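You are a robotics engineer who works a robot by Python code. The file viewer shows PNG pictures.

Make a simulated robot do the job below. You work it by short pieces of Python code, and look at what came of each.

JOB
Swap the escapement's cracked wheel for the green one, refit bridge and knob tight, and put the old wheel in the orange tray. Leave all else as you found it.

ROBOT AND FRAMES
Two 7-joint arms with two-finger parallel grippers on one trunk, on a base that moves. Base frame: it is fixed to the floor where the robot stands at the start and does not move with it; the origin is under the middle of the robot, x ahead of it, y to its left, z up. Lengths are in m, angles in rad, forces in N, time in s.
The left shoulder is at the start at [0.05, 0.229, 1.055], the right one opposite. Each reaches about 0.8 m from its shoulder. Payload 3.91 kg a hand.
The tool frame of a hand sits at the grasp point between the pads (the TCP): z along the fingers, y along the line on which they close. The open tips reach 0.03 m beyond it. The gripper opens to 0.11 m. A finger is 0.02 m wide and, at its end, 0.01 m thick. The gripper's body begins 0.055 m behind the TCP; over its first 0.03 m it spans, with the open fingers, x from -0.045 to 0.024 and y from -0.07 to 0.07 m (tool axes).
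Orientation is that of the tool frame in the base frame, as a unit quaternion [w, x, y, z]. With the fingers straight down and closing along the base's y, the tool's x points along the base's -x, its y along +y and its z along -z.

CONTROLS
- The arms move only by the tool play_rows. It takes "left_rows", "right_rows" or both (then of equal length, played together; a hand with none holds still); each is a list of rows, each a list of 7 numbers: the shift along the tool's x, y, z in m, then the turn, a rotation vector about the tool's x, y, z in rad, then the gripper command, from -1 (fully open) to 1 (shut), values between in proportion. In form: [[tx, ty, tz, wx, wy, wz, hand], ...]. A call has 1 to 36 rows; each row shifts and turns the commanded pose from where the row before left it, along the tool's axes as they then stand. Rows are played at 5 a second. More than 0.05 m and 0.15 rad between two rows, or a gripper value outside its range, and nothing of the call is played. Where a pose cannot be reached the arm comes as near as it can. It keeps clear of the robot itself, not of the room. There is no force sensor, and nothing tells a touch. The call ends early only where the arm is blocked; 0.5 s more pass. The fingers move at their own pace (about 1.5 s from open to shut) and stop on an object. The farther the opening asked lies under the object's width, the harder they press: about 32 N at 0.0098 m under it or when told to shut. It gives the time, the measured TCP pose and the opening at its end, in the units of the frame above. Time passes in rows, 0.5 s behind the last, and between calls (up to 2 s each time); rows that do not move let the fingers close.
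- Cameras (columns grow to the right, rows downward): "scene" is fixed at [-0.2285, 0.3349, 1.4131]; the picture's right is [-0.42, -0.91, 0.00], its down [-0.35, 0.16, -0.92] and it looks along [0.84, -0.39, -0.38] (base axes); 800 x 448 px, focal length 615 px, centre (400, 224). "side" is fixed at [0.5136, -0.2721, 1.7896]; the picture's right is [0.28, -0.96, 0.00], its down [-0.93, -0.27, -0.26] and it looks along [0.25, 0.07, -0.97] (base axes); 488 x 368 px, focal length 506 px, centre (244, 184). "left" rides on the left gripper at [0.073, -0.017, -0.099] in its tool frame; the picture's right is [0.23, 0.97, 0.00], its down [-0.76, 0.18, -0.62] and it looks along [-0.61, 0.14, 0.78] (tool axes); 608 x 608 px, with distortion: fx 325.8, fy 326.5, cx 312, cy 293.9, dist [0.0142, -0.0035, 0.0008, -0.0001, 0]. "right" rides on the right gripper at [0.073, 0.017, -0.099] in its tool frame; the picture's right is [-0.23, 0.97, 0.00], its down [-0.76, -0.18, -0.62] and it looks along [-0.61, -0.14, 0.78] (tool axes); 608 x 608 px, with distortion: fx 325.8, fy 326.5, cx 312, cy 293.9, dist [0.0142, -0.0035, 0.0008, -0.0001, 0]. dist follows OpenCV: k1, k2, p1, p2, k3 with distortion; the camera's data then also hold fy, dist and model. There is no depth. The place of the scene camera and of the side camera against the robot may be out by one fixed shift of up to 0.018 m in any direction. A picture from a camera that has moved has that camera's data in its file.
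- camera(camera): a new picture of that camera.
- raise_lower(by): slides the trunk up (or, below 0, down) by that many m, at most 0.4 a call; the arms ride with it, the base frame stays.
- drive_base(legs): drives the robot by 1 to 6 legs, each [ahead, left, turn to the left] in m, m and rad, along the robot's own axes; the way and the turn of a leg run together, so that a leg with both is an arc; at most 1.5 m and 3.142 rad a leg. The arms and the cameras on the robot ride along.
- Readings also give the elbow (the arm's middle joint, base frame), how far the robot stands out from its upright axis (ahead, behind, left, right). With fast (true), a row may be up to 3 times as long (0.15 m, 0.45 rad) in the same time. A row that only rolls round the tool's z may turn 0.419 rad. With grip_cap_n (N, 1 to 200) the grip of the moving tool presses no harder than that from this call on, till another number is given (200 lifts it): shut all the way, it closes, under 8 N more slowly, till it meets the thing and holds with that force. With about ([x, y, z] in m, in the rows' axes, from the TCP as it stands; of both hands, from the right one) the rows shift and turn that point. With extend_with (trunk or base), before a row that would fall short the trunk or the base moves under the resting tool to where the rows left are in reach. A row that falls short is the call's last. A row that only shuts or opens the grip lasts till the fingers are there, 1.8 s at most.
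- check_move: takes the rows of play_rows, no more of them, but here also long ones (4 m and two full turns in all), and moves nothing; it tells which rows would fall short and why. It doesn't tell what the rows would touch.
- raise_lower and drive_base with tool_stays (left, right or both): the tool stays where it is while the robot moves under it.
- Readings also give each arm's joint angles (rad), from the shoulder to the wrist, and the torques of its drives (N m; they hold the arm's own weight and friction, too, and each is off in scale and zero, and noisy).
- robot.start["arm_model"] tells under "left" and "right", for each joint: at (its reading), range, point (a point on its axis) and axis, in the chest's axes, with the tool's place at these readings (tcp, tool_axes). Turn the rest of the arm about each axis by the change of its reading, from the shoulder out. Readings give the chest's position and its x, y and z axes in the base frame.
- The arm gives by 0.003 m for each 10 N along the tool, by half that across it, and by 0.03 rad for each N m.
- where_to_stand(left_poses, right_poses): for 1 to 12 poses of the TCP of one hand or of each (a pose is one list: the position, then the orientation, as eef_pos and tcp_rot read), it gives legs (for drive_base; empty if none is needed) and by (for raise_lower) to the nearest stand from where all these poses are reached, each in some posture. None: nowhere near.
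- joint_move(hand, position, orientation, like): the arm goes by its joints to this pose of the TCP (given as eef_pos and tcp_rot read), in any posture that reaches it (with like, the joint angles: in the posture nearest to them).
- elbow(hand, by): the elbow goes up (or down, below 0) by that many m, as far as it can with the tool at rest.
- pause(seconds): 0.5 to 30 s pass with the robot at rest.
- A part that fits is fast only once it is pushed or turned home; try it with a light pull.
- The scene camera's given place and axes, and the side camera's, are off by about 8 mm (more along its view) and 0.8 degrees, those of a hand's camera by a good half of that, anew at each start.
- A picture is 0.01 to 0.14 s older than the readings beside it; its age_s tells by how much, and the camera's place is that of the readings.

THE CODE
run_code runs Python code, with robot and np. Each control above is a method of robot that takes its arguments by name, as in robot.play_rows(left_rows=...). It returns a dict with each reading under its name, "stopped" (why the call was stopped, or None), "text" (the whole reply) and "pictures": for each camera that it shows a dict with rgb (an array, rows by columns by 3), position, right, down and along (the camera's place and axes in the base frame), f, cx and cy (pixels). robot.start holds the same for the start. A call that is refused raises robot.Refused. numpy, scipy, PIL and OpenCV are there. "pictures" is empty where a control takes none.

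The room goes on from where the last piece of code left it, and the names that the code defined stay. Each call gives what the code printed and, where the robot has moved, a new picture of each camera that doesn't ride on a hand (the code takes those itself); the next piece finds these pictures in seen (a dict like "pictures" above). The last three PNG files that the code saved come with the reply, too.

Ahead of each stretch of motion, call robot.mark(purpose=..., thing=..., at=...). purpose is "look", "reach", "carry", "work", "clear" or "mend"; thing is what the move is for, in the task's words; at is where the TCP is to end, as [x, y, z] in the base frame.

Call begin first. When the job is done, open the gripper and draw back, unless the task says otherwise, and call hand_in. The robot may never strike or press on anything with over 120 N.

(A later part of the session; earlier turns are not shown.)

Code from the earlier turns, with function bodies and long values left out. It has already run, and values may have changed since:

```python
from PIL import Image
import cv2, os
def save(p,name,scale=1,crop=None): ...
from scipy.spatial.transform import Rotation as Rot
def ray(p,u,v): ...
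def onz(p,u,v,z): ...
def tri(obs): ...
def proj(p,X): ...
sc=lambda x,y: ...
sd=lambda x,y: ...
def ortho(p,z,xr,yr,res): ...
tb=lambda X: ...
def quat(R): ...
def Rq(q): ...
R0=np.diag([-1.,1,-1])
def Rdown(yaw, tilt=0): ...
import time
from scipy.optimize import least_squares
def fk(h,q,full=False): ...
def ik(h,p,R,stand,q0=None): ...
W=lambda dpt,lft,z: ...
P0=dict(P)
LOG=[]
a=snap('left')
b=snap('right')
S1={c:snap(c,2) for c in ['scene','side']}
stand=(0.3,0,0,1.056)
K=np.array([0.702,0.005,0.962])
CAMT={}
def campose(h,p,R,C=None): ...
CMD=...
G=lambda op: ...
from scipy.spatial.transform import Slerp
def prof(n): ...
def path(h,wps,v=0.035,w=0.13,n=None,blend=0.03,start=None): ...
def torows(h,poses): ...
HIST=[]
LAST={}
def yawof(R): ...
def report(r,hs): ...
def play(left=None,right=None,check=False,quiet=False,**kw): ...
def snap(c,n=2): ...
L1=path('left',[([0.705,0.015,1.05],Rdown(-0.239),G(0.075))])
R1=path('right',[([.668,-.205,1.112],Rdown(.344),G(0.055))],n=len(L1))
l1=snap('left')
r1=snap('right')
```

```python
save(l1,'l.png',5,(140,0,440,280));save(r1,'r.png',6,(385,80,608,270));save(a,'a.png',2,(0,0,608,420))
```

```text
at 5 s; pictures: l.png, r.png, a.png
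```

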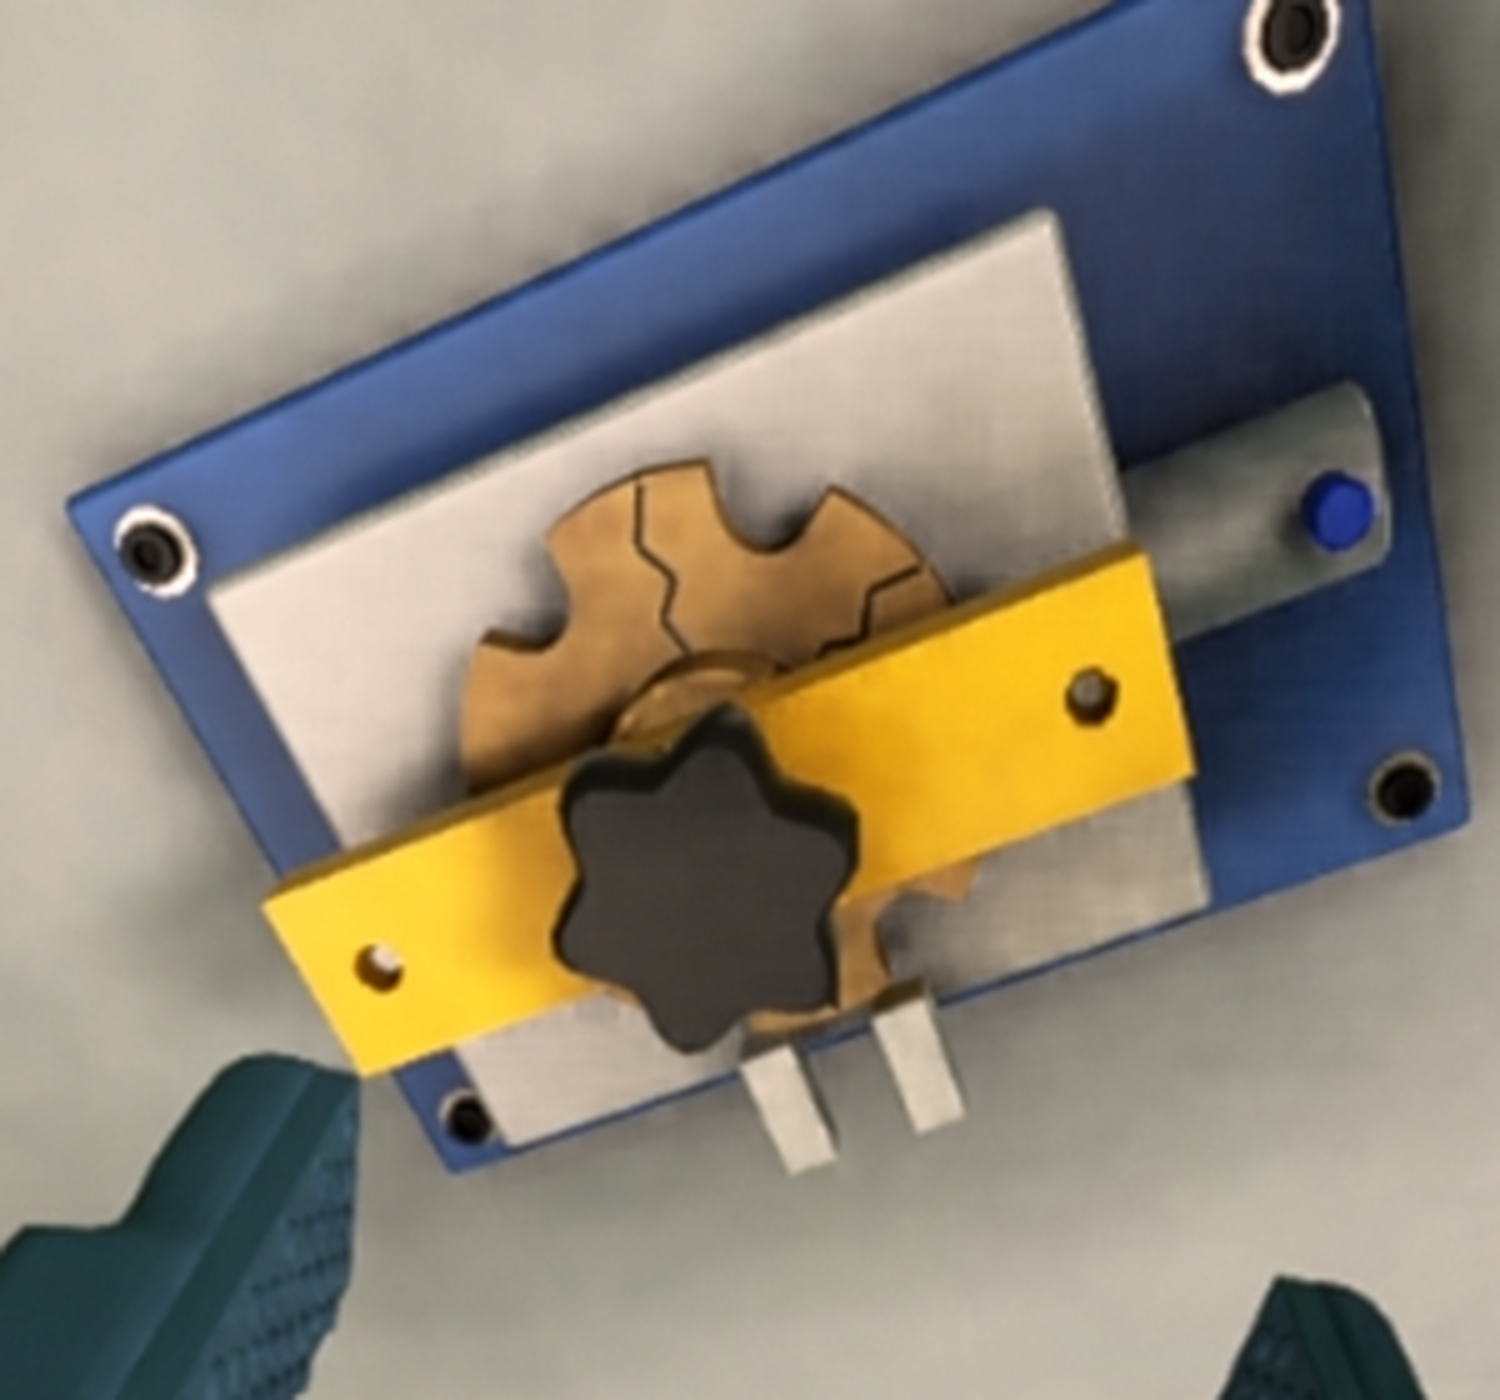

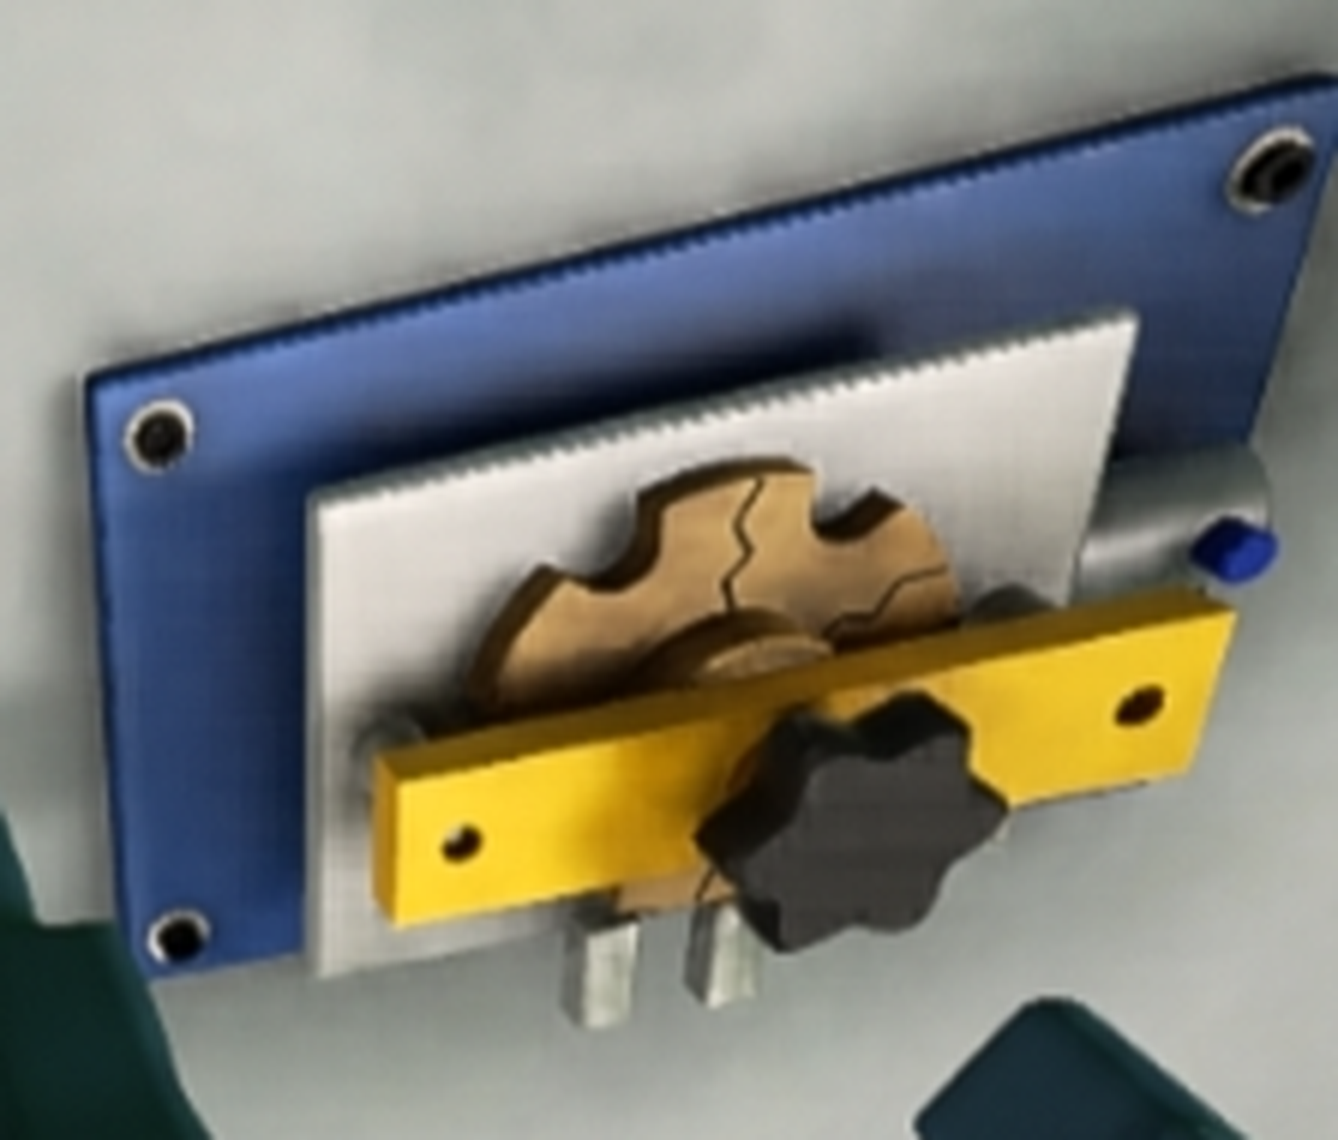

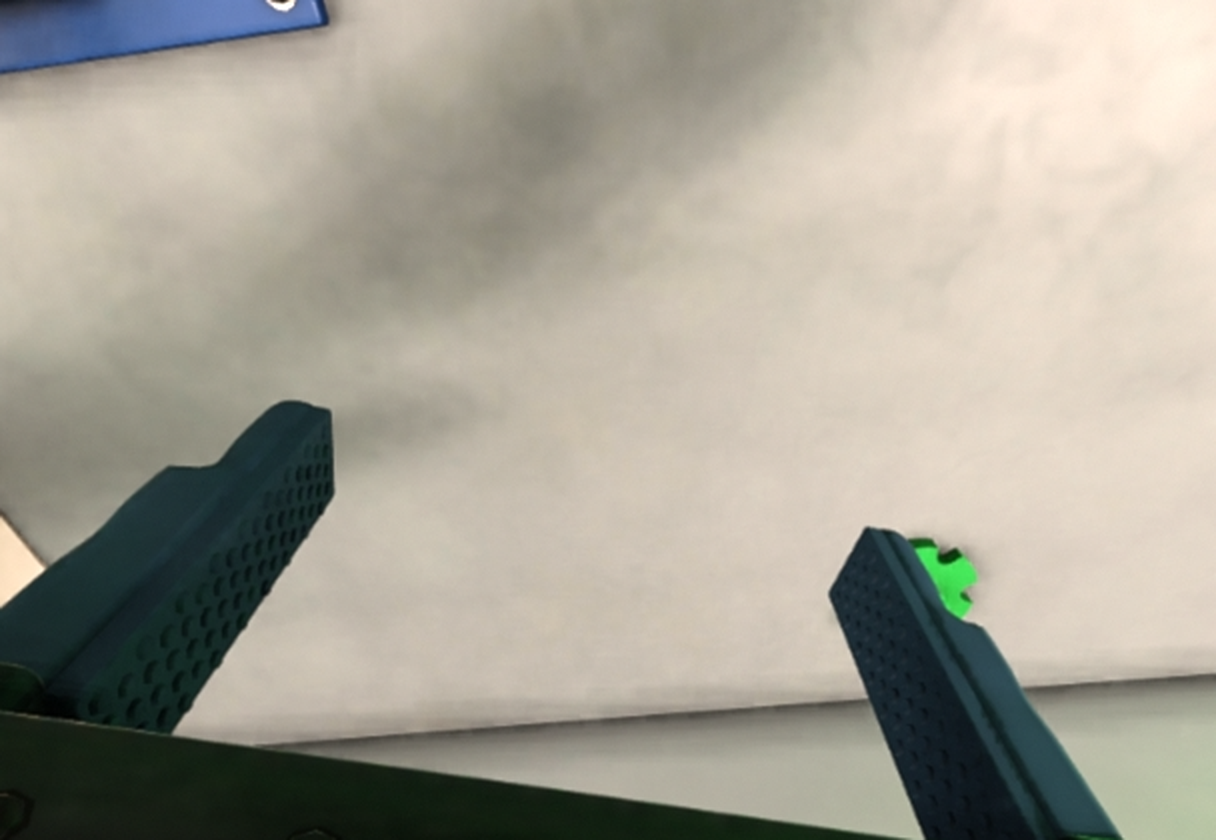

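```python
def tiles(items,name,half=25,s=8,cols=4):
    T=[]
    for p,(u,v) in items:
        u,v=int(u),int(v);im=Image.fromarray(p['rgb']).crop((u-half,v-half,u+half,v+half)).resize((2*half*s,2*half*s),Image.BICUBIC)
        T.append((255*(np.array(im)/255.)**0.6).astype(np.uint8))
    while len(T)%cols:T.append(T[0]*0)
    Image.fromarray(np.vstack([np.hstack(T[i:i+cols]) for i in range(0,len(T),cols)])).save(name)
FT=[(a,(165,225)),(a,(425,280)),(l1,(210,232)),(l1,(388,272)),(b,(185,260)),(b,(425,212)),(r1,(240,250)),(r1,(360,222))]
tiles(FT,'f.png',half=25,s=8)
for h in ('left','right'):
    C=campose(h,np.zeros(3),np.eye(3))
    for op in (.11,.075,.0547): print(h,op,proj(C,np.array([[sx*.01,sy*op/2,.03] for sy in(-1,1) for sx in (1,-1)])).round(1).tolist())
```

```text
left 0.11 [[186.8, 198.4], [187.1, 240.5], [434.1, 251.2], [415.7, 285.3]]
left 0.075 [[230.0, 207.7], [226.8, 248.3], [398.2, 243.6], [382.3, 278.8]]
left 0.0547 [[254.3, 212.9], [249.2, 252.7], [376.9, 239.0], [362.5, 274.9]]
right 0.11 [[190.4, 251.5], [208.8, 285.5], [437.7, 198.6], [437.3, 240.8]]
right 0.075 [[226.3, 243.8], [242.2, 279.0], [394.4, 207.9], [397.7, 248.6]]
right 0.0547 [[247.6, 239.3], [262.0, 275.1], [370.1, 213.1], [375.3, 253.0]]
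at 5 s; pictures: f.png
```

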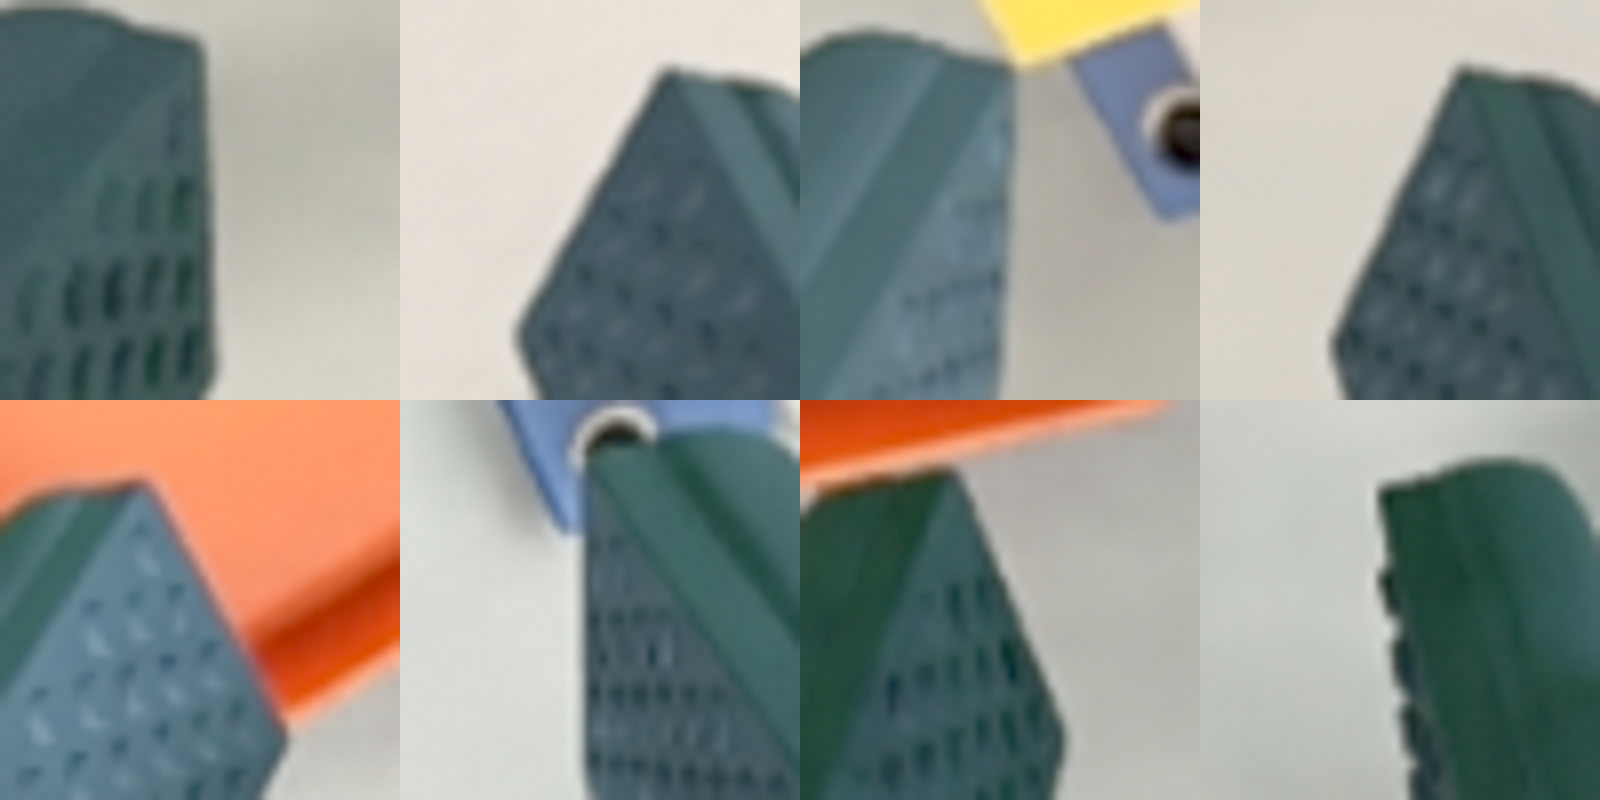

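```python
def toolpose(p):
    # measured tool pose behind a hand picture (nominal mount removed)
    h=p['cam'];M=np.stack([p['right'],p['down'],p['along']],1);U,_,Vt=np.linalg.svd(M);R=U@Vt@CAMT[h]['R'].T
    return np.array(p['position'])-R@CAMT[h]['t'],R
P0['left']['cam']='left';P0['right']['cam']='right'
for p_ in (P0['left'],a,l1,P0['right'],b,r1):
    t,R=toolpose(p_);print(p_['cam'],t,Rot.from_matrix(R@Rdown(yawof(R)).T).as_rotvec(),yawof(R))
FO={'left':[],'right':[]}
def addF(h,i,op,sy,pts):
    u,v=FT[i][1]
    for sx,(X,Y) in zip((1,-1),pts):
        FO[h].append((op,sx,sy,u-25+(X%400)/8,v-25+(Y%400)/8))
addF('left',0,.11,-1,[(204,42),(218,380)]);addF('left',1,.11,1,[(666,66),(514,338)]);addF('left',2,.075,-1,[(1018,68)]);addF('left',3,.075,1,[(1462,66),(1330,345)])
addF('right',4,.11,-1,[(147,478),(290,740)]);addF('right',5,.11,1,[(586,456)]);addF('right',6,.0547,-1,[(955,465),(1068,740)]);addF('right',7,.0547,1,[(1378,490)])
def Z(x0,y0,s,d): return {k:(x0+v[0]/s,y0+v[1]/s) for k,v in d.items()}
OBS=[(l1,Z(140,0,5,dict(wFR=(156,551),wFL=(1292,32),wBL=(1403,789),hR=(380,968),hL=(1092,697),bFR=(263,907),bBR=(364,1079),bFL=(1148,553),bBL=(1196,772),pFR=(211,600),pFL=(1055,216),pBL=(1211,903),pBR=(511,1147),uFR=(68,507),uBL=(1470,820),uBR=(453,1175),knob=(702,894),c1=(641,546),c2=(673,581),c3=(667,622),c4=(873,592),gR1=(741,1065),gR2=(793,1176),gL1=(872,1018),gL2=(920,1135)))),
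(r1,Z(385,80,6,dict(wFR=(160,436),wFL=(1272,170),wBR=(179,937),hR=(461,843),hL=(1140,705),bFR=(399,781),bBR=(396,928),bFL=(1237,611),bBL=(1190,770),pFR=(319,508),pFL=(1137,320),pBR=(318,977),uFR=(96,388),uBR=(148,981),knob=(876,843),c1=(737,524),c2=(748,549),c3=(727,580),c4=(903,577),gR1=(584,931),gR2=(581,1029),gL2=(705,1007)))),
(b,Z(365,0,6,dict(wFR=(149,646),hR=(576,951),hL=(1374,497),bFR=(479,910),bBR=(538,1066),pFR=(316,652),pFL=(1238,54),pBL=(1312,714),pBR=(515,1147),uFR=(66,622),knob=(1050,776),c1=(801,486),c2=(828,514),c3=(814,545),c4=(1035,467),gR1=(811,990),gR2=(840,1109),gL2=(985,1032)))),
(a,Z(0,0,2,dict(uBL=(328,23)))),
(P0['left'],Z(0,0,1.5,dict(wBL=(238,472),uBL=(259,474))))]
FIX=[(P0['side'],Z(60,125,8,dict(knob=(483,320),hL=(281,360),hR=(727,333),wFL=(156,662),wBL=(164,254),wFR=(903,618),wBR=(893,215),pFL=(279,597),pFR=(810,565),pBL=(281,226),pBR=(802,197),bBL=(238,305),bBR=(775,281)))),
(P0['scene'],Z(278,243,10,dict(hL=(493,328),hR=(926,146),wFL=(485,912),wBL=(124,690),wFR=(1238,532),pFL=(625,645),pFR=(1150,400),pBL=(303,470),bFL=(500,375),bBL=(410,332),bFR=(1018,152),knob=(714,122),uFL=(480,975),uFR=(1320,545),uBL=(48,712))))]
def mount(h,x): return dict(t=CAMT[h]['t']+x[:3],R=CAMT[h]['R']@Rot.from_rotvec(x[3:6]).as_matrix())
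def fixcam(p,x):
    Rr=Rot.from_rotvec(x[3:6]).as_matrix();q=dict(p);q['position']=np.array(p['position'])+x[:3]
    for k in('right','down','along'):q[k]=Rr@np.array(p[k])
    return q
def BA(OBS,FIX,verbose=True):
    names=sorted({k for _,d in OBS+FIX for k in d if sum(k in e for _,e in OBS+FIX)>1})
    X0=np.array([tri([(p,*d[k]) for p,d in OBS+FIX if k in d])[0] for k in names]);idx={k:i for i,k in enumerate(names)}
    nO=len(OBS);TP=[toolpose(p) for p,_ in OBS]
    def unpack(x): return {'left':x[:6],'right':x[6:12]},x[12:24].reshape(2,6),x[24:26],x[26:26+6*nO].reshape(nO,6),X0+x[26+6*nO:].reshape(-1,3)
    def f(x):
        m,fx,fw,dp,X=unpack(x);res=[]
        for h in m:
            C=campose(h,np.zeros(3),np.eye(3),mount(h,m[h]));F=np.array(FO[h])
            res.append(((proj(C,np.c_[F[:,1]*(.01+fw[0]),F[:,2]*(F[:,0]/2+fw[1]),np.full(len(F),.03)])-F[:,3:5])/0.5).ravel())
            res+= [m[h][:3]/0.006,m[h][3:]/0.008]
        for i,(p,d) in enumerate(OBS):
            h=p['cam'];C=campose(h,TP[i][0]+dp[i,:3],Rot.from_rotvec(dp[i,3:]).as_matrix()@TP[i][1],mount(h,m[h]));ks=[k for k in d if k in idx]
            res.append(((proj(C,X[[idx[k] for k in ks]])-[d[k] for k in ks])/0.5).ravel());res+=[dp[i,:3]/0.0006,dp[i,3:]/0.001]
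        for i,(p,d) in enumerate(FIX):
            ks=[k for k in d if k in idx];res.append(((proj(fixcam(p,fx[i]),X[[idx[k] for k in ks]])-[d[k] for k in ks])/0.5).ravel());res+=[fx[i,:3]/0.012,fx[i,3:]/0.012]
        res.append(fw/0.001)
        return np.concatenate(res)
    s=least_squares(f,np.zeros(26+6*nO+3*len(names)),x_scale=0.001,loss='soft_l1',f_scale=2)
    m,fx,fw,dp,X=unpack(s.x);cov=np.linalg.inv(s.jac.T@s.jac);sdv=np.sqrt(np.diag(cov))
    if verbose:
        print('rms',np.sqrt(np.mean(s.fun**2)),'max',np.abs(s.fun).max());print(m,fx,fw,'\n',dp*1e3,'\nsd',sdv[:12]*1e3)
        for i,k in enumerate(names): print(k,X[i],tb(X[i]),(sdv[26+6*nO+3*i:][:3]*1e3).round(1))
    return m,fx,dict(zip(names,X)),dp
m,fx,XX,dp=BA(OBS,FIX)
```

```text
left [0.478  0.2431 1.0611] [0. 0. 0.] -4.2275748072185506e-16
left [0.7793 0.2429 1.0618] [-0.0004  0.0004  0.    ] 0.0005407931427161799
left [0.706  0.0153 1.0491] [-0.0038  0.0009  0.    ] -0.23341722139051602
right [ 0.3776 -0.1755  1.1129] [ 0.002 -0.    -0.   ] -0.0019999973333398834
right [ 0.6772 -0.175   1.1123] [ 0.0026  0.0001 -0.    ] -0.0013982335611000733
right [ 0.6684 -0.2049  1.1123] [ 0.003   0.0012 -0.    ] 0.34415869086036743
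rms 0.5180750162457955 max 1.986581591489312
{'left': array([-0.0006,  0.0042,  0.0102,  0.0021,  0.0018, -0.0085]), 'right': array([-0.0017,  0.0057, -0.0037, -0.0047,  0.002 , -0.0107])} [[-0.0024  0.0019  0.0045 -0.0144  0.0005  0.0079]
 [ 0.0002 -0.01   -0.0002  0.0078  0.0006  0.0035]] [-0.0004  0.0007] 
 [[ 0.0348  0.0528 -0.213  -0.0508  0.2873 -0.2486]
 [-0.3481 -0.2295 -0.2954 -0.2237  0.0996  0.2111]
 [ 0.1088  0.0016  0.1953 -0.0124 -0.2003  0.0945]
 [-0.1756 -0.2178  0.067  -0.152   0.1162 -0.0222]
 [ 0.3896  0.4288  0.2307  0.1749 -0.3901  0.3908]] 
sd [0.5811 0.5984 0.6579 3.6765 3.6382 1.5443 0.6756 0.4585 0.7627 3.7668
 2.6147 1.6297]
bBL [0.6912 0.0608 0.9218] [ 0.6712 -0.1762  0.9218] [0.8 0.7 1.3]
bBR [ 0.7328 -0.0517  0.9227] [ 0.6723 -0.2962  0.9227] [0.8 0.6 1.3]
bFL [0.6671 0.0519 0.9218] [ 0.6455 -0.1764  0.9218] [0.7 0.7 1.3]
bFR [ 0.7086 -0.0607  0.922 ] [ 0.6464 -0.2965  0.922 ] [0.8 0.6 1.2]
c1 [ 0.671  -0.0107  0.894 ] [ 0.628  -0.2367  0.894 ] [0.8 0.6 1.3]
c2 [ 0.675  -0.0067  0.8939] [ 0.6331 -0.2343  0.8939] [0.8 0.6 1.4]
c3 [ 0.6795 -0.0078  0.894 ] [ 0.637  -0.2369  0.894 ] [0.8 0.6 1.4]
c4 [0.676  0.0199 0.8942] [ 0.643  -0.2095  0.8942] [0.8 0.7 1.4]
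gL2 [0.7559 0.0283 0.8928] [ 0.7211 -0.2287  0.8928] [1.  0.8 1.6]
gR1 [ 0.7432 -0.0005  0.8933] [ 0.6994 -0.2515  0.8933] [1.  0.7 1.6]
gR2 [0.7635 0.0072 0.8932] [ 0.7211 -0.2511  0.8932] [1.  0.8 1.6]
hL [0.6826 0.0469 0.9218] [ 0.6584 -0.1864  0.9218] [0.7 0.7 1.2]
hR [ 0.7172 -0.0468  0.922 ] [ 0.6593 -0.2863  0.922 ] [0.8 0.6 1.2]
knob [0.699  0.0002 0.946 ] [ 0.658  -0.2359  0.946 ] [0.7 0.6 1.1]
pBL [0.7213 0.0732 0.8821] [ 0.7036 -0.1747  0.8821] [0.9 0.8 1.5]
pBR [ 0.7632 -0.0416  0.884 ] [ 0.7043 -0.2969  0.884 ] [1.  0.7 1.6]
pFL [0.637  0.042  0.8826] [ 0.6138 -0.1756  0.8826] [0.8 0.7 1.4]
pFR [ 0.6796 -0.073   0.8826] [ 0.615  -0.2982  0.8826] [0.9 0.6 1.4]
uBL [0.7198 0.1236 0.8443] [ 0.7193 -0.1267  0.8443] [0.9 0.9 1.2]
uBR [ 0.7847 -0.0611  0.8535] [ 0.718  -0.3225  0.8535] [1.3 0.8 1.9]
uFR [ 0.6736 -0.1047  0.8477] [ 0.5987 -0.326   0.8477] [1.  0.6 1.6]
wBL [0.7132 0.1094 0.8506] [ 0.7083 -0.1379  0.8506] [1.  0.9 1.3]
wBR [ 0.7749 -0.0568  0.8506] [ 0.7102 -0.3151  0.8506] [2.4 2.  5.2]
wFL [0.6182 0.0747 0.8496] [ 0.6071 -0.1385  0.8496] [0.9 0.8 1.5]
wFR [ 0.6793 -0.0918  0.8503] [ 0.6084 -0.3158  0.8503] [1.  0.6 1.6]
at 5 s; pictures: none, as the robot has not moved
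```

```python
MT={h:mount(h,m[h]) for h in m}
def cal(p,d=None):
    h=p['cam'];t,R=toolpose(p)
    if d is not None: t=t+d[:3];R=Rot.from_rotvec(d[3:]).as_matrix()@R
    C=campose(h,t,R,MT[h]);C['rgb']=p['rgb'];C['cam']=h;return C
def rect(C,ctr,yaw,half,res,z=None,grid=0.01,gamma=1.0):
    # top view; up = yaw direction, left = its left
    n=int(2*half/res);s=(half-(np.arange(n)+.5)*res);A,B=np.meshgrid(s,s,indexing='ij')
    e1=np.array([np.cos(yaw),np.sin(yaw),0]);e2=np.array([-np.sin(yaw),np.cos(yaw),0]);c=np.array([ctr[0],ctr[1],ctr[2] if z is None else z])
    uv=proj(C,c+A.reshape(-1,1)*e1+B.reshape(-1,1)*e2).reshape(n,n,2)-0.5
    im=cv2.remap(C['rgb'],uv[...,0].astype(np.float32),uv[...,1].astype(np.float32),cv2.INTER_CUBIC)
    im=(255*(im/255.)**gamma).astype(np.uint8)
    if grid:
        for k in np.arange(-int(half/grid),int(half/grid)+1):
            i=int(round((half+k*grid)/res))
            if 0<=i<n:
                col=(255,0,0) if k==0 else (0,255,255)
                im[i,::3]=col;im[::3,i]=col
    return im
AX=np.array([0.6995,0.0001,0]);TH=np.radians(20.2)
ims=[rect(cal(p,dp[i]),AX,0,0.03,0.0001,z=0.946,gamma=0.5) for i,(p,_) in enumerate(OBS[:2])]
Image.fromarray(np.hstack(ims)).save('k.png')
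```

```text
at 5 s; pictures: k.png
```

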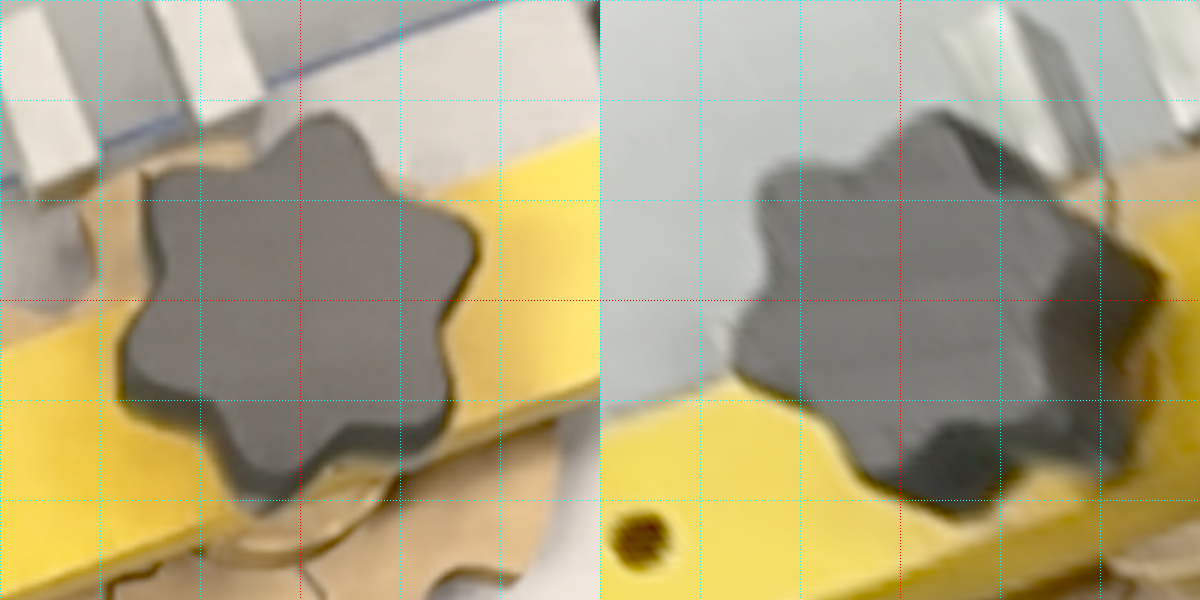

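```python
robot.mark(purpose='reach',thing='knob',at=[0.6995,0.0,0.958])
L=path('left',[([0.6993,0.0001,0.995],Rdown(-0.18),G(0.055)),([0.6993,0.0001,0.958],None,G(0.05))],v=0.025,blend=0.015)
play(L)
l2=snap('left');r2=snap('right');save(l2,'l.png',2);save(r2,'r.png',6,(385,80,608,290))
print(toolpose(l2))
```

```text
left t 6.7 pos [ 0.7019 -0.      0.9578] err mm [ 2.6 -0.1 -0.2] rot err [-0.004   0.0004 -0.0002] yaw -0.18 open 0.0503 
   q [1.89, 0.279, -1.635, 1.721, -1.264, 1.548, -1.894] tq [13.29, 1.8, 5.6, -1.07, 0.1, 0.04, 0.03] chest z 1.0551
(array([ 0.6993, -0.0002,  0.9587]), array([[-0.9842,  0.1768, -0.0005],
       [ 0.1768,  0.9842, -0.0021],
       [ 0.0001, -0.0022, -1.    ]]))
at 7 s; pictures: scene, side, l.png, r.png
```

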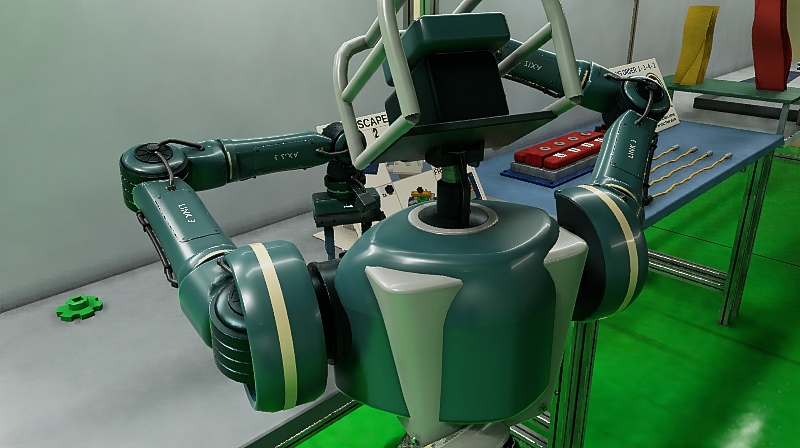

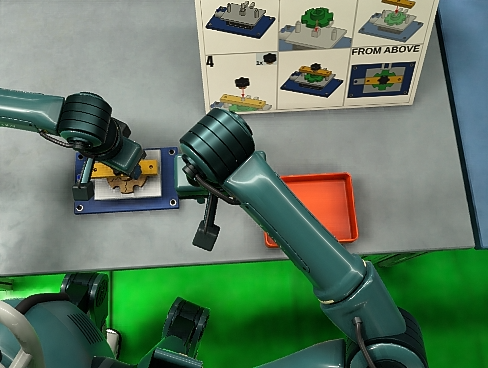

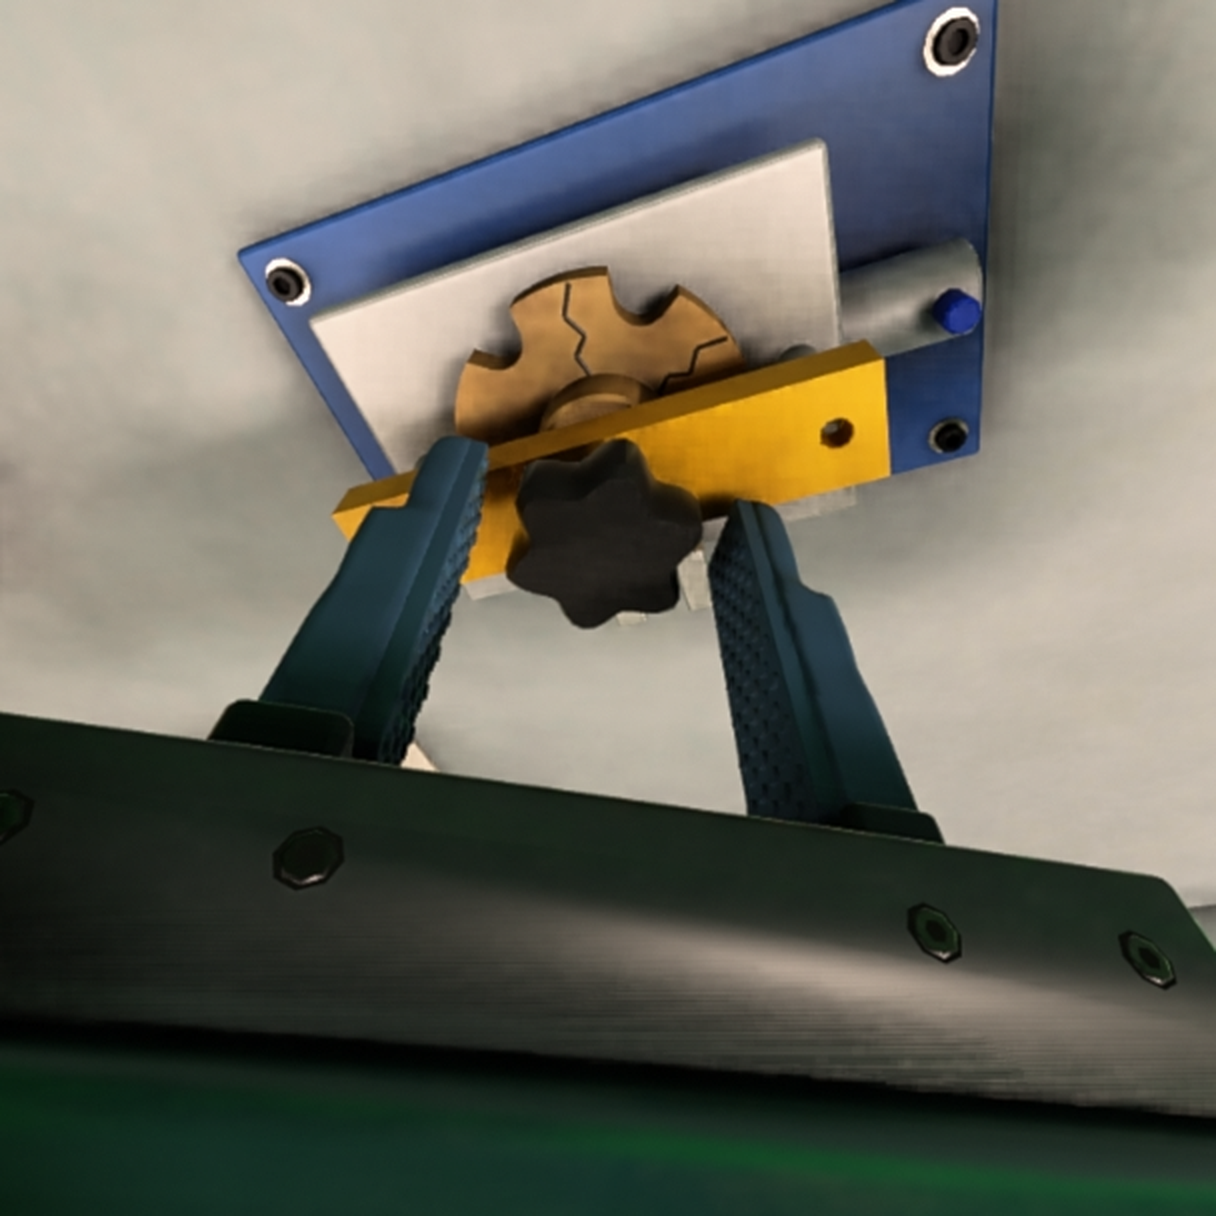

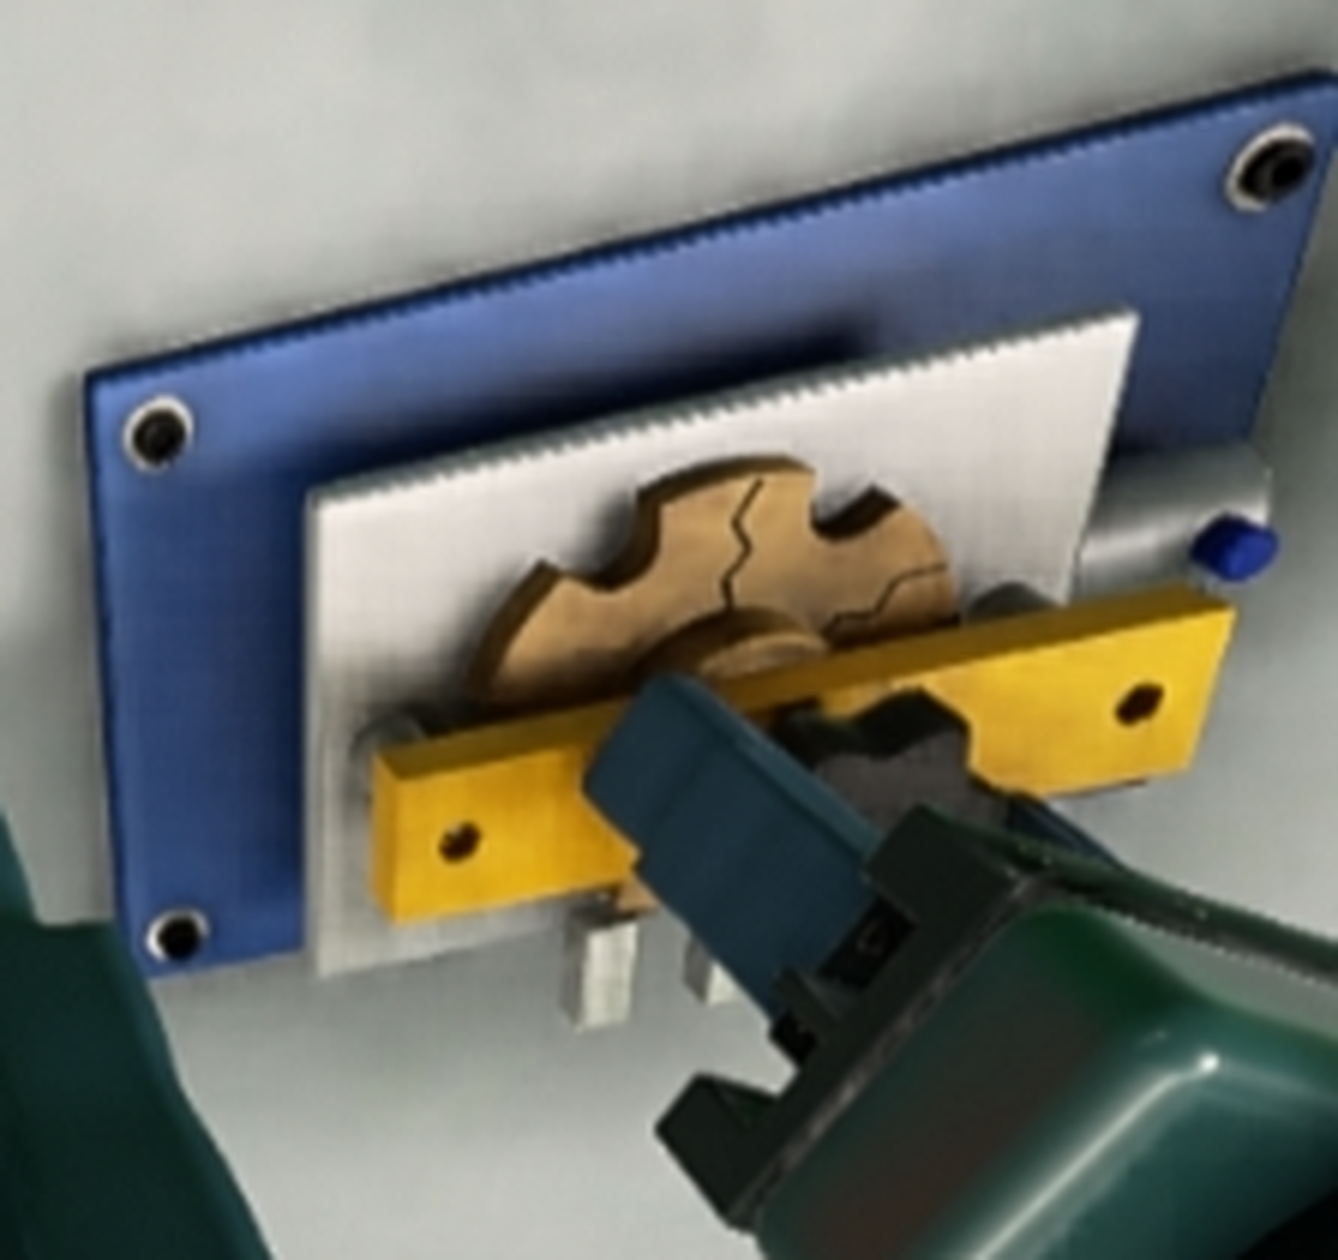

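```python
from scipy.ndimage import map_coordinates
# boxes in escapement frame: [nmin,nmax,lmin,lmax,zbot,ztop]
MOD=dict(pose=np.array([0.6997,0.0001,TH]),blue=np.array([-.061,.061,-.091,.109,.842,.849]),steel=np.array([-.045,.045,-.0615,.0615,.8786,.8826]),bridge=np.array([-.013,.013,-.06,.06,.910,.922]))
def E2W(X,pose):
    c,s=np.cos(pose[2]),np.sin(pose[2]);X=np.atleast_2d(X)
    return np.c_[pose[0]+c*X[:,0]-s*X[:,1],pose[1]+s*X[:,0]+c*X[:,1],X[:,2]]
def W2E(X,pose):
    c,s=np.cos(pose[2]),np.sin(pose[2]);X=np.atleast_2d(X)-[pose[0],pose[1],0]
    return np.c_[c*X[:,0]+s*X[:,1],-s*X[:,0]+c*X[:,1],X[:,2]]
def fproj(C,X):
    X=X-C['position'];z=X@C['along'];x=X@C['right']/z;y=X@C['down']/z
    if 'dist' not in C: return np.c_[C['cx']+C['f']*x,C['cy']+C['f']*y]
    k=C['dist'];r2=x*x+y*y;rad=1+k[0]*r2+k[1]*r2*r2
    return np.c_[C['cx']+C['f']*(x*rad+2*k[2]*x*y+k[3]*(r2+2*x*x)),C['cy']+C['fy']*(y*rad+k[2]*(r2+2*y*y)+2*k[3]*x*y)]
def boxpts(bx,side,t,top):
    n=np.where(side<2,bx[np.minimum(side,1)],bx[0]+t*(bx[1]-bx[0]));l=np.where(side>=2,bx[np.maximum(side,2)],bx[2]+t*(bx[3]-bx[2]))
    return np.c_[n,l,np.where(top,bx[5],bx[4])]
isblue=lambda c:(c[...,2]>1.45*c[...,0]+4)&(c[...,2]>1.22*c[...,1])
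isgrey=lambda c:(c.min(-1)>60)&(c.max(-1)<1.33*c.min(-1))
isyel=lambda c:(c[...,0]>90)&(c[...,2]<0.3*c[...,0])&(c[...,1]>0.55*c[...,0])
CLS=dict(blue=(isblue,isgrey),steel=(isgrey,isblue),bridge=(isyel,lambda c:isgrey(c)|isblue(c)))
def samp(img,uv): return np.stack([map_coordinates(img[...,k],[uv[...,1]-.5,uv[...,0]-.5],order=1,mode='constant') for k in range(3)],-1)
def findedge(img,uv,nrm,fin,fout,rng=5,d=2.5):
    s=np.arange(-rng-d,rng+d+.01,.25);col=samp(img,uv[:,None]+s[None,:,None]*nrm[:,None]);k=int(d/.25)
    I,O=fin(col),fout(col);out=np.full(len(uv),np.nan)
    for i in range(len(uv)):
        ok=np.where(I[i,:-2*k]&O[i,2*k:])[0]
        if not len(ok):continue
        grp=np.split(ok,np.where(np.diff(ok)>2)[0]+1);g=min(grp,key=lambda g:abs(s[int(g.mean())+k]));j=int(g.mean())+k
        seg=col[i,j-k:j+k+1];v=seg[-1]-seg[0]
        if np.linalg.norm(v)<25:continue
        w=np.gradient((seg-seg[0])@v/(v@v));w=np.clip(w-0.35*w.max(),0,None)
        out[i]=(w*s[j-k:j+k+1]).sum()/w.sum()
    return out
def edges(C,M,parts,rng=5):
    img=C['rgb'].astype(float);E=[];cE=W2E(C['position'],M['pose'])[0]
    for nm in parts:
        bx=M[nm];side=np.repeat(np.arange(4),30);t=np.tile(np.linspace(.04,.96,30),4)
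        vis=np.array([cE[0]<bx[0],cE[0]>bx[1],cE[1]<bx[2],cE[1]>bx[3]]);top=~vis[side]
        X=boxpts(bx,side,t,top);Xw=E2W(X,M['pose']);uv=fproj(C,Xw);tg=fproj(C,E2W(boxpts(bx,side,t+.01,top),M['pose']))-uv;tg/=np.linalg.norm(tg,axis=1)[:,None]
        nr=np.c_[-tg[:,1],tg[:,0]];o=np.array([[-1,0,0],[1,0,0],[0,-1,0],[0,1,0]])[side]*1e-3
        nr*=np.sign(((fproj(C,E2W(X+o,M['pose']))-uv)*nr).sum(1))[:,None]
        off=findedge(img,uv,nr,*CLS[nm],rng=rng);ok=np.isfinite(off)&((Xw-C['position'])@C['along']>0.03)&(uv.min(1)>8)&(uv.max(1)<600)
        E.append((nm,side[ok],t[ok],top[ok],(uv+off[:,None]*nr)[ok],nr[ok]))
    return E
def eres(C,M,E): return np.concatenate([((fproj(C,E2W(boxpts(M[nm],sd_,t,top),M['pose']))-uv)*nr).sum(1) for nm,sd_,t,top,uv,nr in E])
def overlay(C,M,E,name,s=3,crop=(0,0,608,380)):
    im=cv2.resize(C['rgb'],None,fx=s,fy=s,interpolation=cv2.INTER_CUBIC)
    for nm,sd_,t,top,uv,nr in E:
        for q,q2 in zip(uv,fproj(C,E2W(boxpts(M[nm],sd_,t,top),M['pose']))):
            cv2.circle(im,tuple(int(x) for x in q*s),3,(255,0,0),1);cv2.circle(im,tuple(int(x) for x in q2*s),1,(0,255,0),-1)
    Image.fromarray(im).crop([c*s for c in crop]).save(name)
E=edges(cal(l2),MOD,['blue','steel','bridge'],rng=7);overlay(cal(l2),MOD,E,'e.png',s=2.5);print([len(e[1]) for e in E])
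tiles([(l2,(243,245)),(l2,(362,268))],'f.png',cols=2)
```

```text
[71, 50, 50]
at 7 s; pictures: e.png, f.png
```

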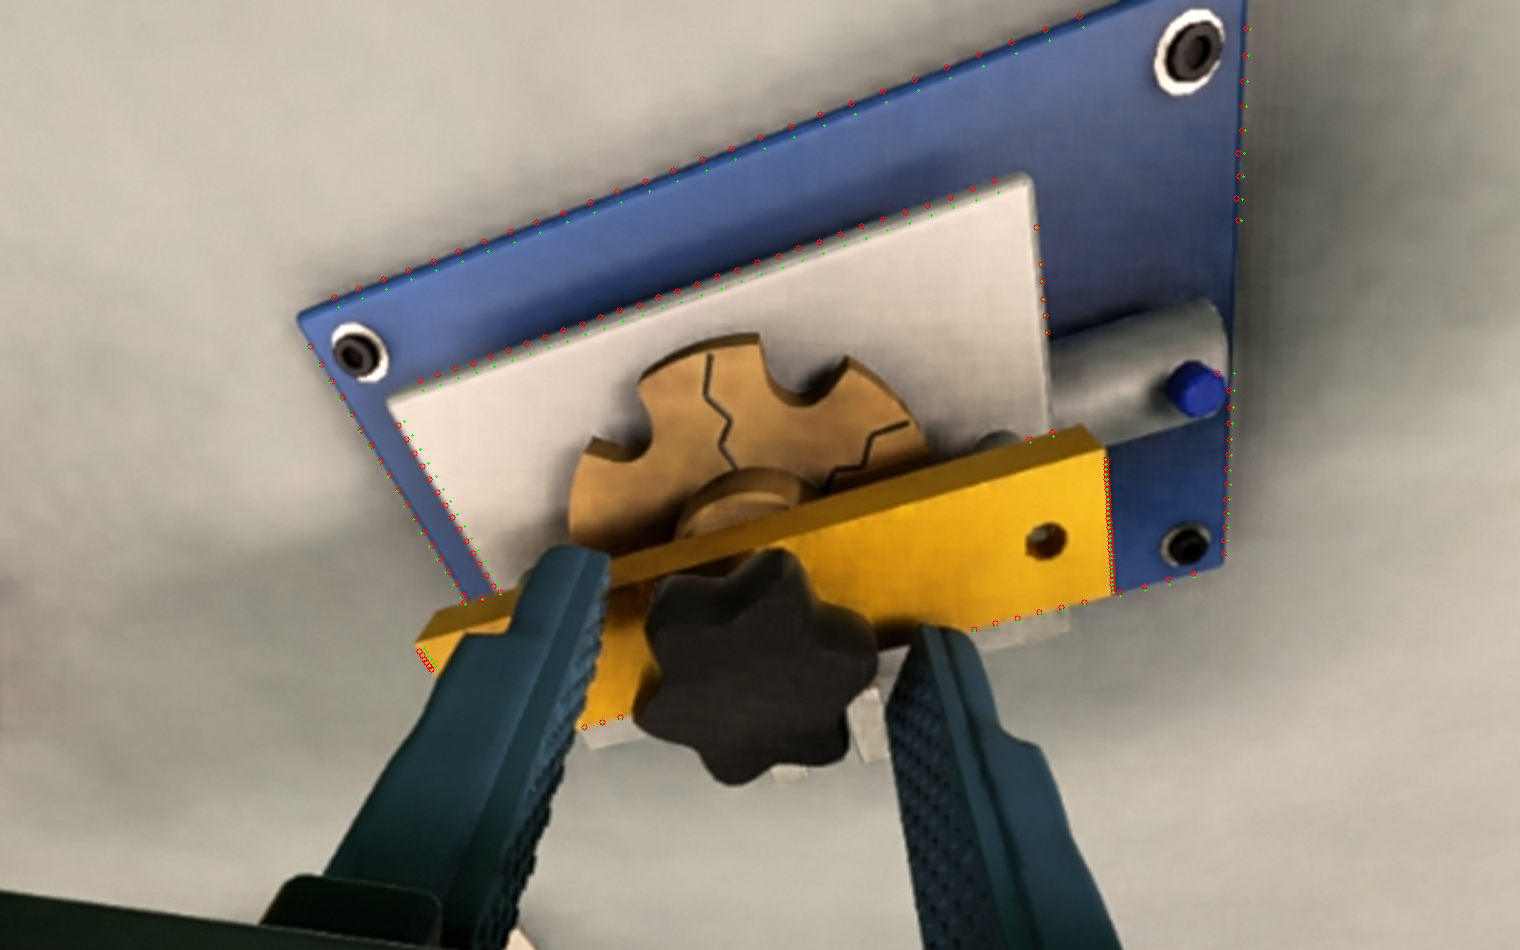

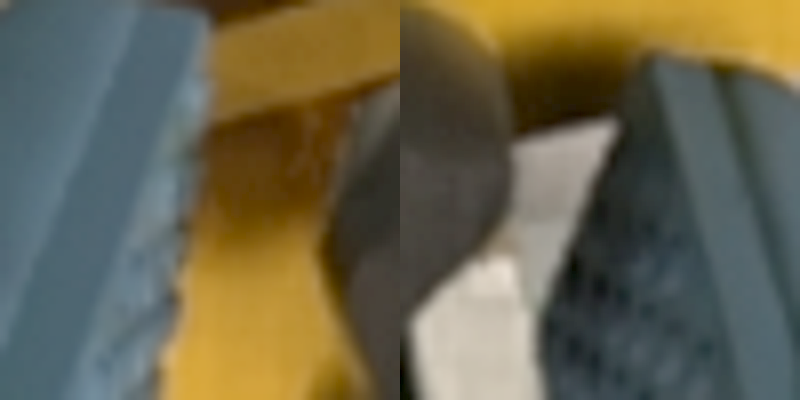

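```python
FO['left']+= [(.0503,1,-1,244.5,221.75),(.0503,1,1,367.75,249.25)]
ALL=['blue','steel','bridge']
VIEWS=[(P0['left'],['blue']),(a,['blue']),(b,ALL),(l1,ALL),(r1,ALL),(l2,ALL)]
MX={h:m[h].copy() for h in m};FW=np.array([-0.0004,0.0007]);DP={}
MOD0={k:v.copy() for k,v in MOD.items()}
def GBA(VIEWS,iters=2,rng=6,verbose=True):
    global MT,FW,MOD
    nO=len(VIEWS);TP=[toolpose(p) for p,_ in VIEWS]
    def unpack(x):
        br=np.array([-x[29],x[29],-x[30],x[30],x[31],x[32]])
        return {'left':x[:6],'right':x[6:12]},x[12:14],dict(pose=x[14:17],blue=x[17:23],steel=x[23:29],bridge=br),x[33:].reshape(nO,6)
    x=np.r_[MX['left'],MX['right'],FW,MOD['pose'],MOD['blue'],MOD['steel'],MOD['bridge'][[1,3,4,5]],np.concatenate([DP.get(id(p),np.zeros(6)) for p,_ in VIEWS])]
    def cams(mm,dp):
        mt={h:mount(h,mm[h]) for h in mm};RR=Rot.from_rotvec(dp[:,3:]).as_matrix()
        return mt,[dict(campose(p['cam'],TP[i][0]+dp[i,:3],RR[i]@TP[i][1],mt[p['cam']]),rgb=p['rgb']) for i,(p,_) in enumerate(VIEWS)]
    for it in range(iters):
        mm,fw,M,dp=unpack(x);_,Cs=cams(mm,dp);Es=[edges(C,M,v[1],rng if it==0 else 3) for C,v in zip(Cs,VIEWS)]
        def f(x):
            mm,fw,M,dp=unpack(x);mt,Cs=cams(mm,dp);res=[eres(C,M,E)/0.6 for C,E in zip(Cs,Es)]
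            for h in mm:
                C=campose(h,np.zeros(3),np.eye(3),mt[h]);F=np.array(FO[h])
                res.append(((fproj(C,np.c_[F[:,1]*(.01+fw[0]),F[:,2]*(F[:,0]/2+fw[1]),np.full(len(F),.03)])-F[:,3:5])/0.5).ravel());res+=[mm[h][:3]/0.006,mm[h][3:]/0.008]
            res+=[(dp[:,:3]/0.0006).ravel(),(dp[:,3:]/0.002).ravel(),fw/0.001,(M['blue']-MOD0['blue'])/.004,(M['steel']-MOD0['steel'])/.004,(M['bridge']-MOD0['bridge'])/.004]
            res.append([(M['steel'][0]+M['steel'][1])/.0005,(M['steel'][2]+M['steel'][3])/.0005])
            return np.concatenate(res)
        s=least_squares(f,x,x_scale=0.001,loss='soft_l1',f_scale=1.5,max_nfev=25);x=s.x
    mm,FW,MOD,dp=unpack(x.copy());MX.update(mm);MT,Cs=cams(mm,dp)
    for i,(p,_) in enumerate(VIEWS):DP[id(p)]=dp[i]
    if verbose:
        sdv=np.sqrt(np.diag(np.linalg.inv(s.jac.T@s.jac)))
        print(MX,FW,'\nsd',sdv[:17]*1e3);print(MOD,np.degrees(MOD['pose'][2]))
        for i,(p,_) in enumerate(VIEWS):
            e=eres(Cs[i],MOD,Es[i]);t=TP[i][0]+dp[i,:3];R=Rot.from_rotvec(dp[i,3:]).as_matrix()@TP[i][1]
            s_=f"{p['cam']} n={len(e)} rms={np.sqrt(np.mean(e**2)):.2f} dp={(dp[i]*1e3).round(1)} pos={t}"
            if 'cmd' in p: c=p['cmd'][p['cam']];s_+=f" vs cmd {((t-c[0])*1e3).round(1)} {(Rot.from_matrix(R@c[1].T).as_rotvec()*1e3).round(1)}"
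            print(s_)
def cal(p):
    h=p['cam'];t,R=toolpose(p);d=DP.get(id(p))
    if d is not None: t=t+d[:3];R=Rot.from_rotvec(d[3:]).as_matrix()@R
    C=campose(h,t,R,MT[h]);C['rgb']=p['rgb'];C['cam']=h;C['tp']=t;C['tR']=R;return C
t0=time.time();GBA(VIEWS);print(time.time()-t0)
```

```text
{'left': array([-0.001 ,  0.0036,  0.0103,  0.0037,  0.0056, -0.0069]), 'right': array([-0.0021,  0.0052, -0.0039, -0.0015,  0.0044, -0.0096])} [-0.0004  0.0007] 
sd [0.4397 0.3741 0.555  2.6575 2.3305 1.3415 0.5311 0.3953 0.6277 2.9379
 2.2678 1.6091 0.0851 0.1902 0.5877 0.4112 1.7074]
{'pose': array([0.6996, 0.0003, 0.3529]), 'blue': array([-0.0616,  0.0612, -0.0895,  0.109 ,  0.8402,  0.8484]), 'steel': array([-0.0456,  0.0456, -0.0615,  0.0613,  0.8798,  0.8839]), 'bridge': array([-0.0127,  0.0127, -0.0597,  0.0597,  0.9103,  0.9231])} 20.218241861132274
left n=39 rms=0.19 dp=[ 0.2  0.1  0.3 -0.1 -1.4  0.5] pos=[0.4782 0.2432 1.0614]
left n=18 rms=0.14 dp=[-0.7 -0.2  0.  -0.5  1.6  0.1] pos=[0.7786 0.2427 1.0618] vs cmd [0.4 0.2 0.3] [-0.9  1.9  0.7]
right n=155 rms=0.48 dp=[ 0.1 -0.2  0.3  0.1 -0.3  0.8] pos=[ 0.6773 -0.1752  1.1127] vs cmd [-0.   0.4  0.2] [ 0.6 -0.2  1.4]
left n=211 rms=0.31 dp=[-0.3 -0.2 -0.2  0.5 -1.7 -0.9] pos=[0.7056 0.0151 1.049 ] vs cmd [ 0.6  0.1 -1. ] [-3.3 -0.7  4.7]
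right n=209 rms=0.39 dp=[-0.2 -0.2 -0.  -0.5  0.2 -0.2] pos=[ 0.6682 -0.205   1.1123] vs cmd [ 0.2 -0.   0.3] [ 2.6  1.4 -0. ]
left n=167 rms=0.28 dp=[ 1.2  0.7 -0.5  0.8  1.3 -0.8] pos=[0.7005 0.0006 0.9582] vs cmd [1.2 0.5 0.2] [-1.3  1.8  1.4]
5.949489593505859
at 7 s; pictures: none, as the robot has not moved
```

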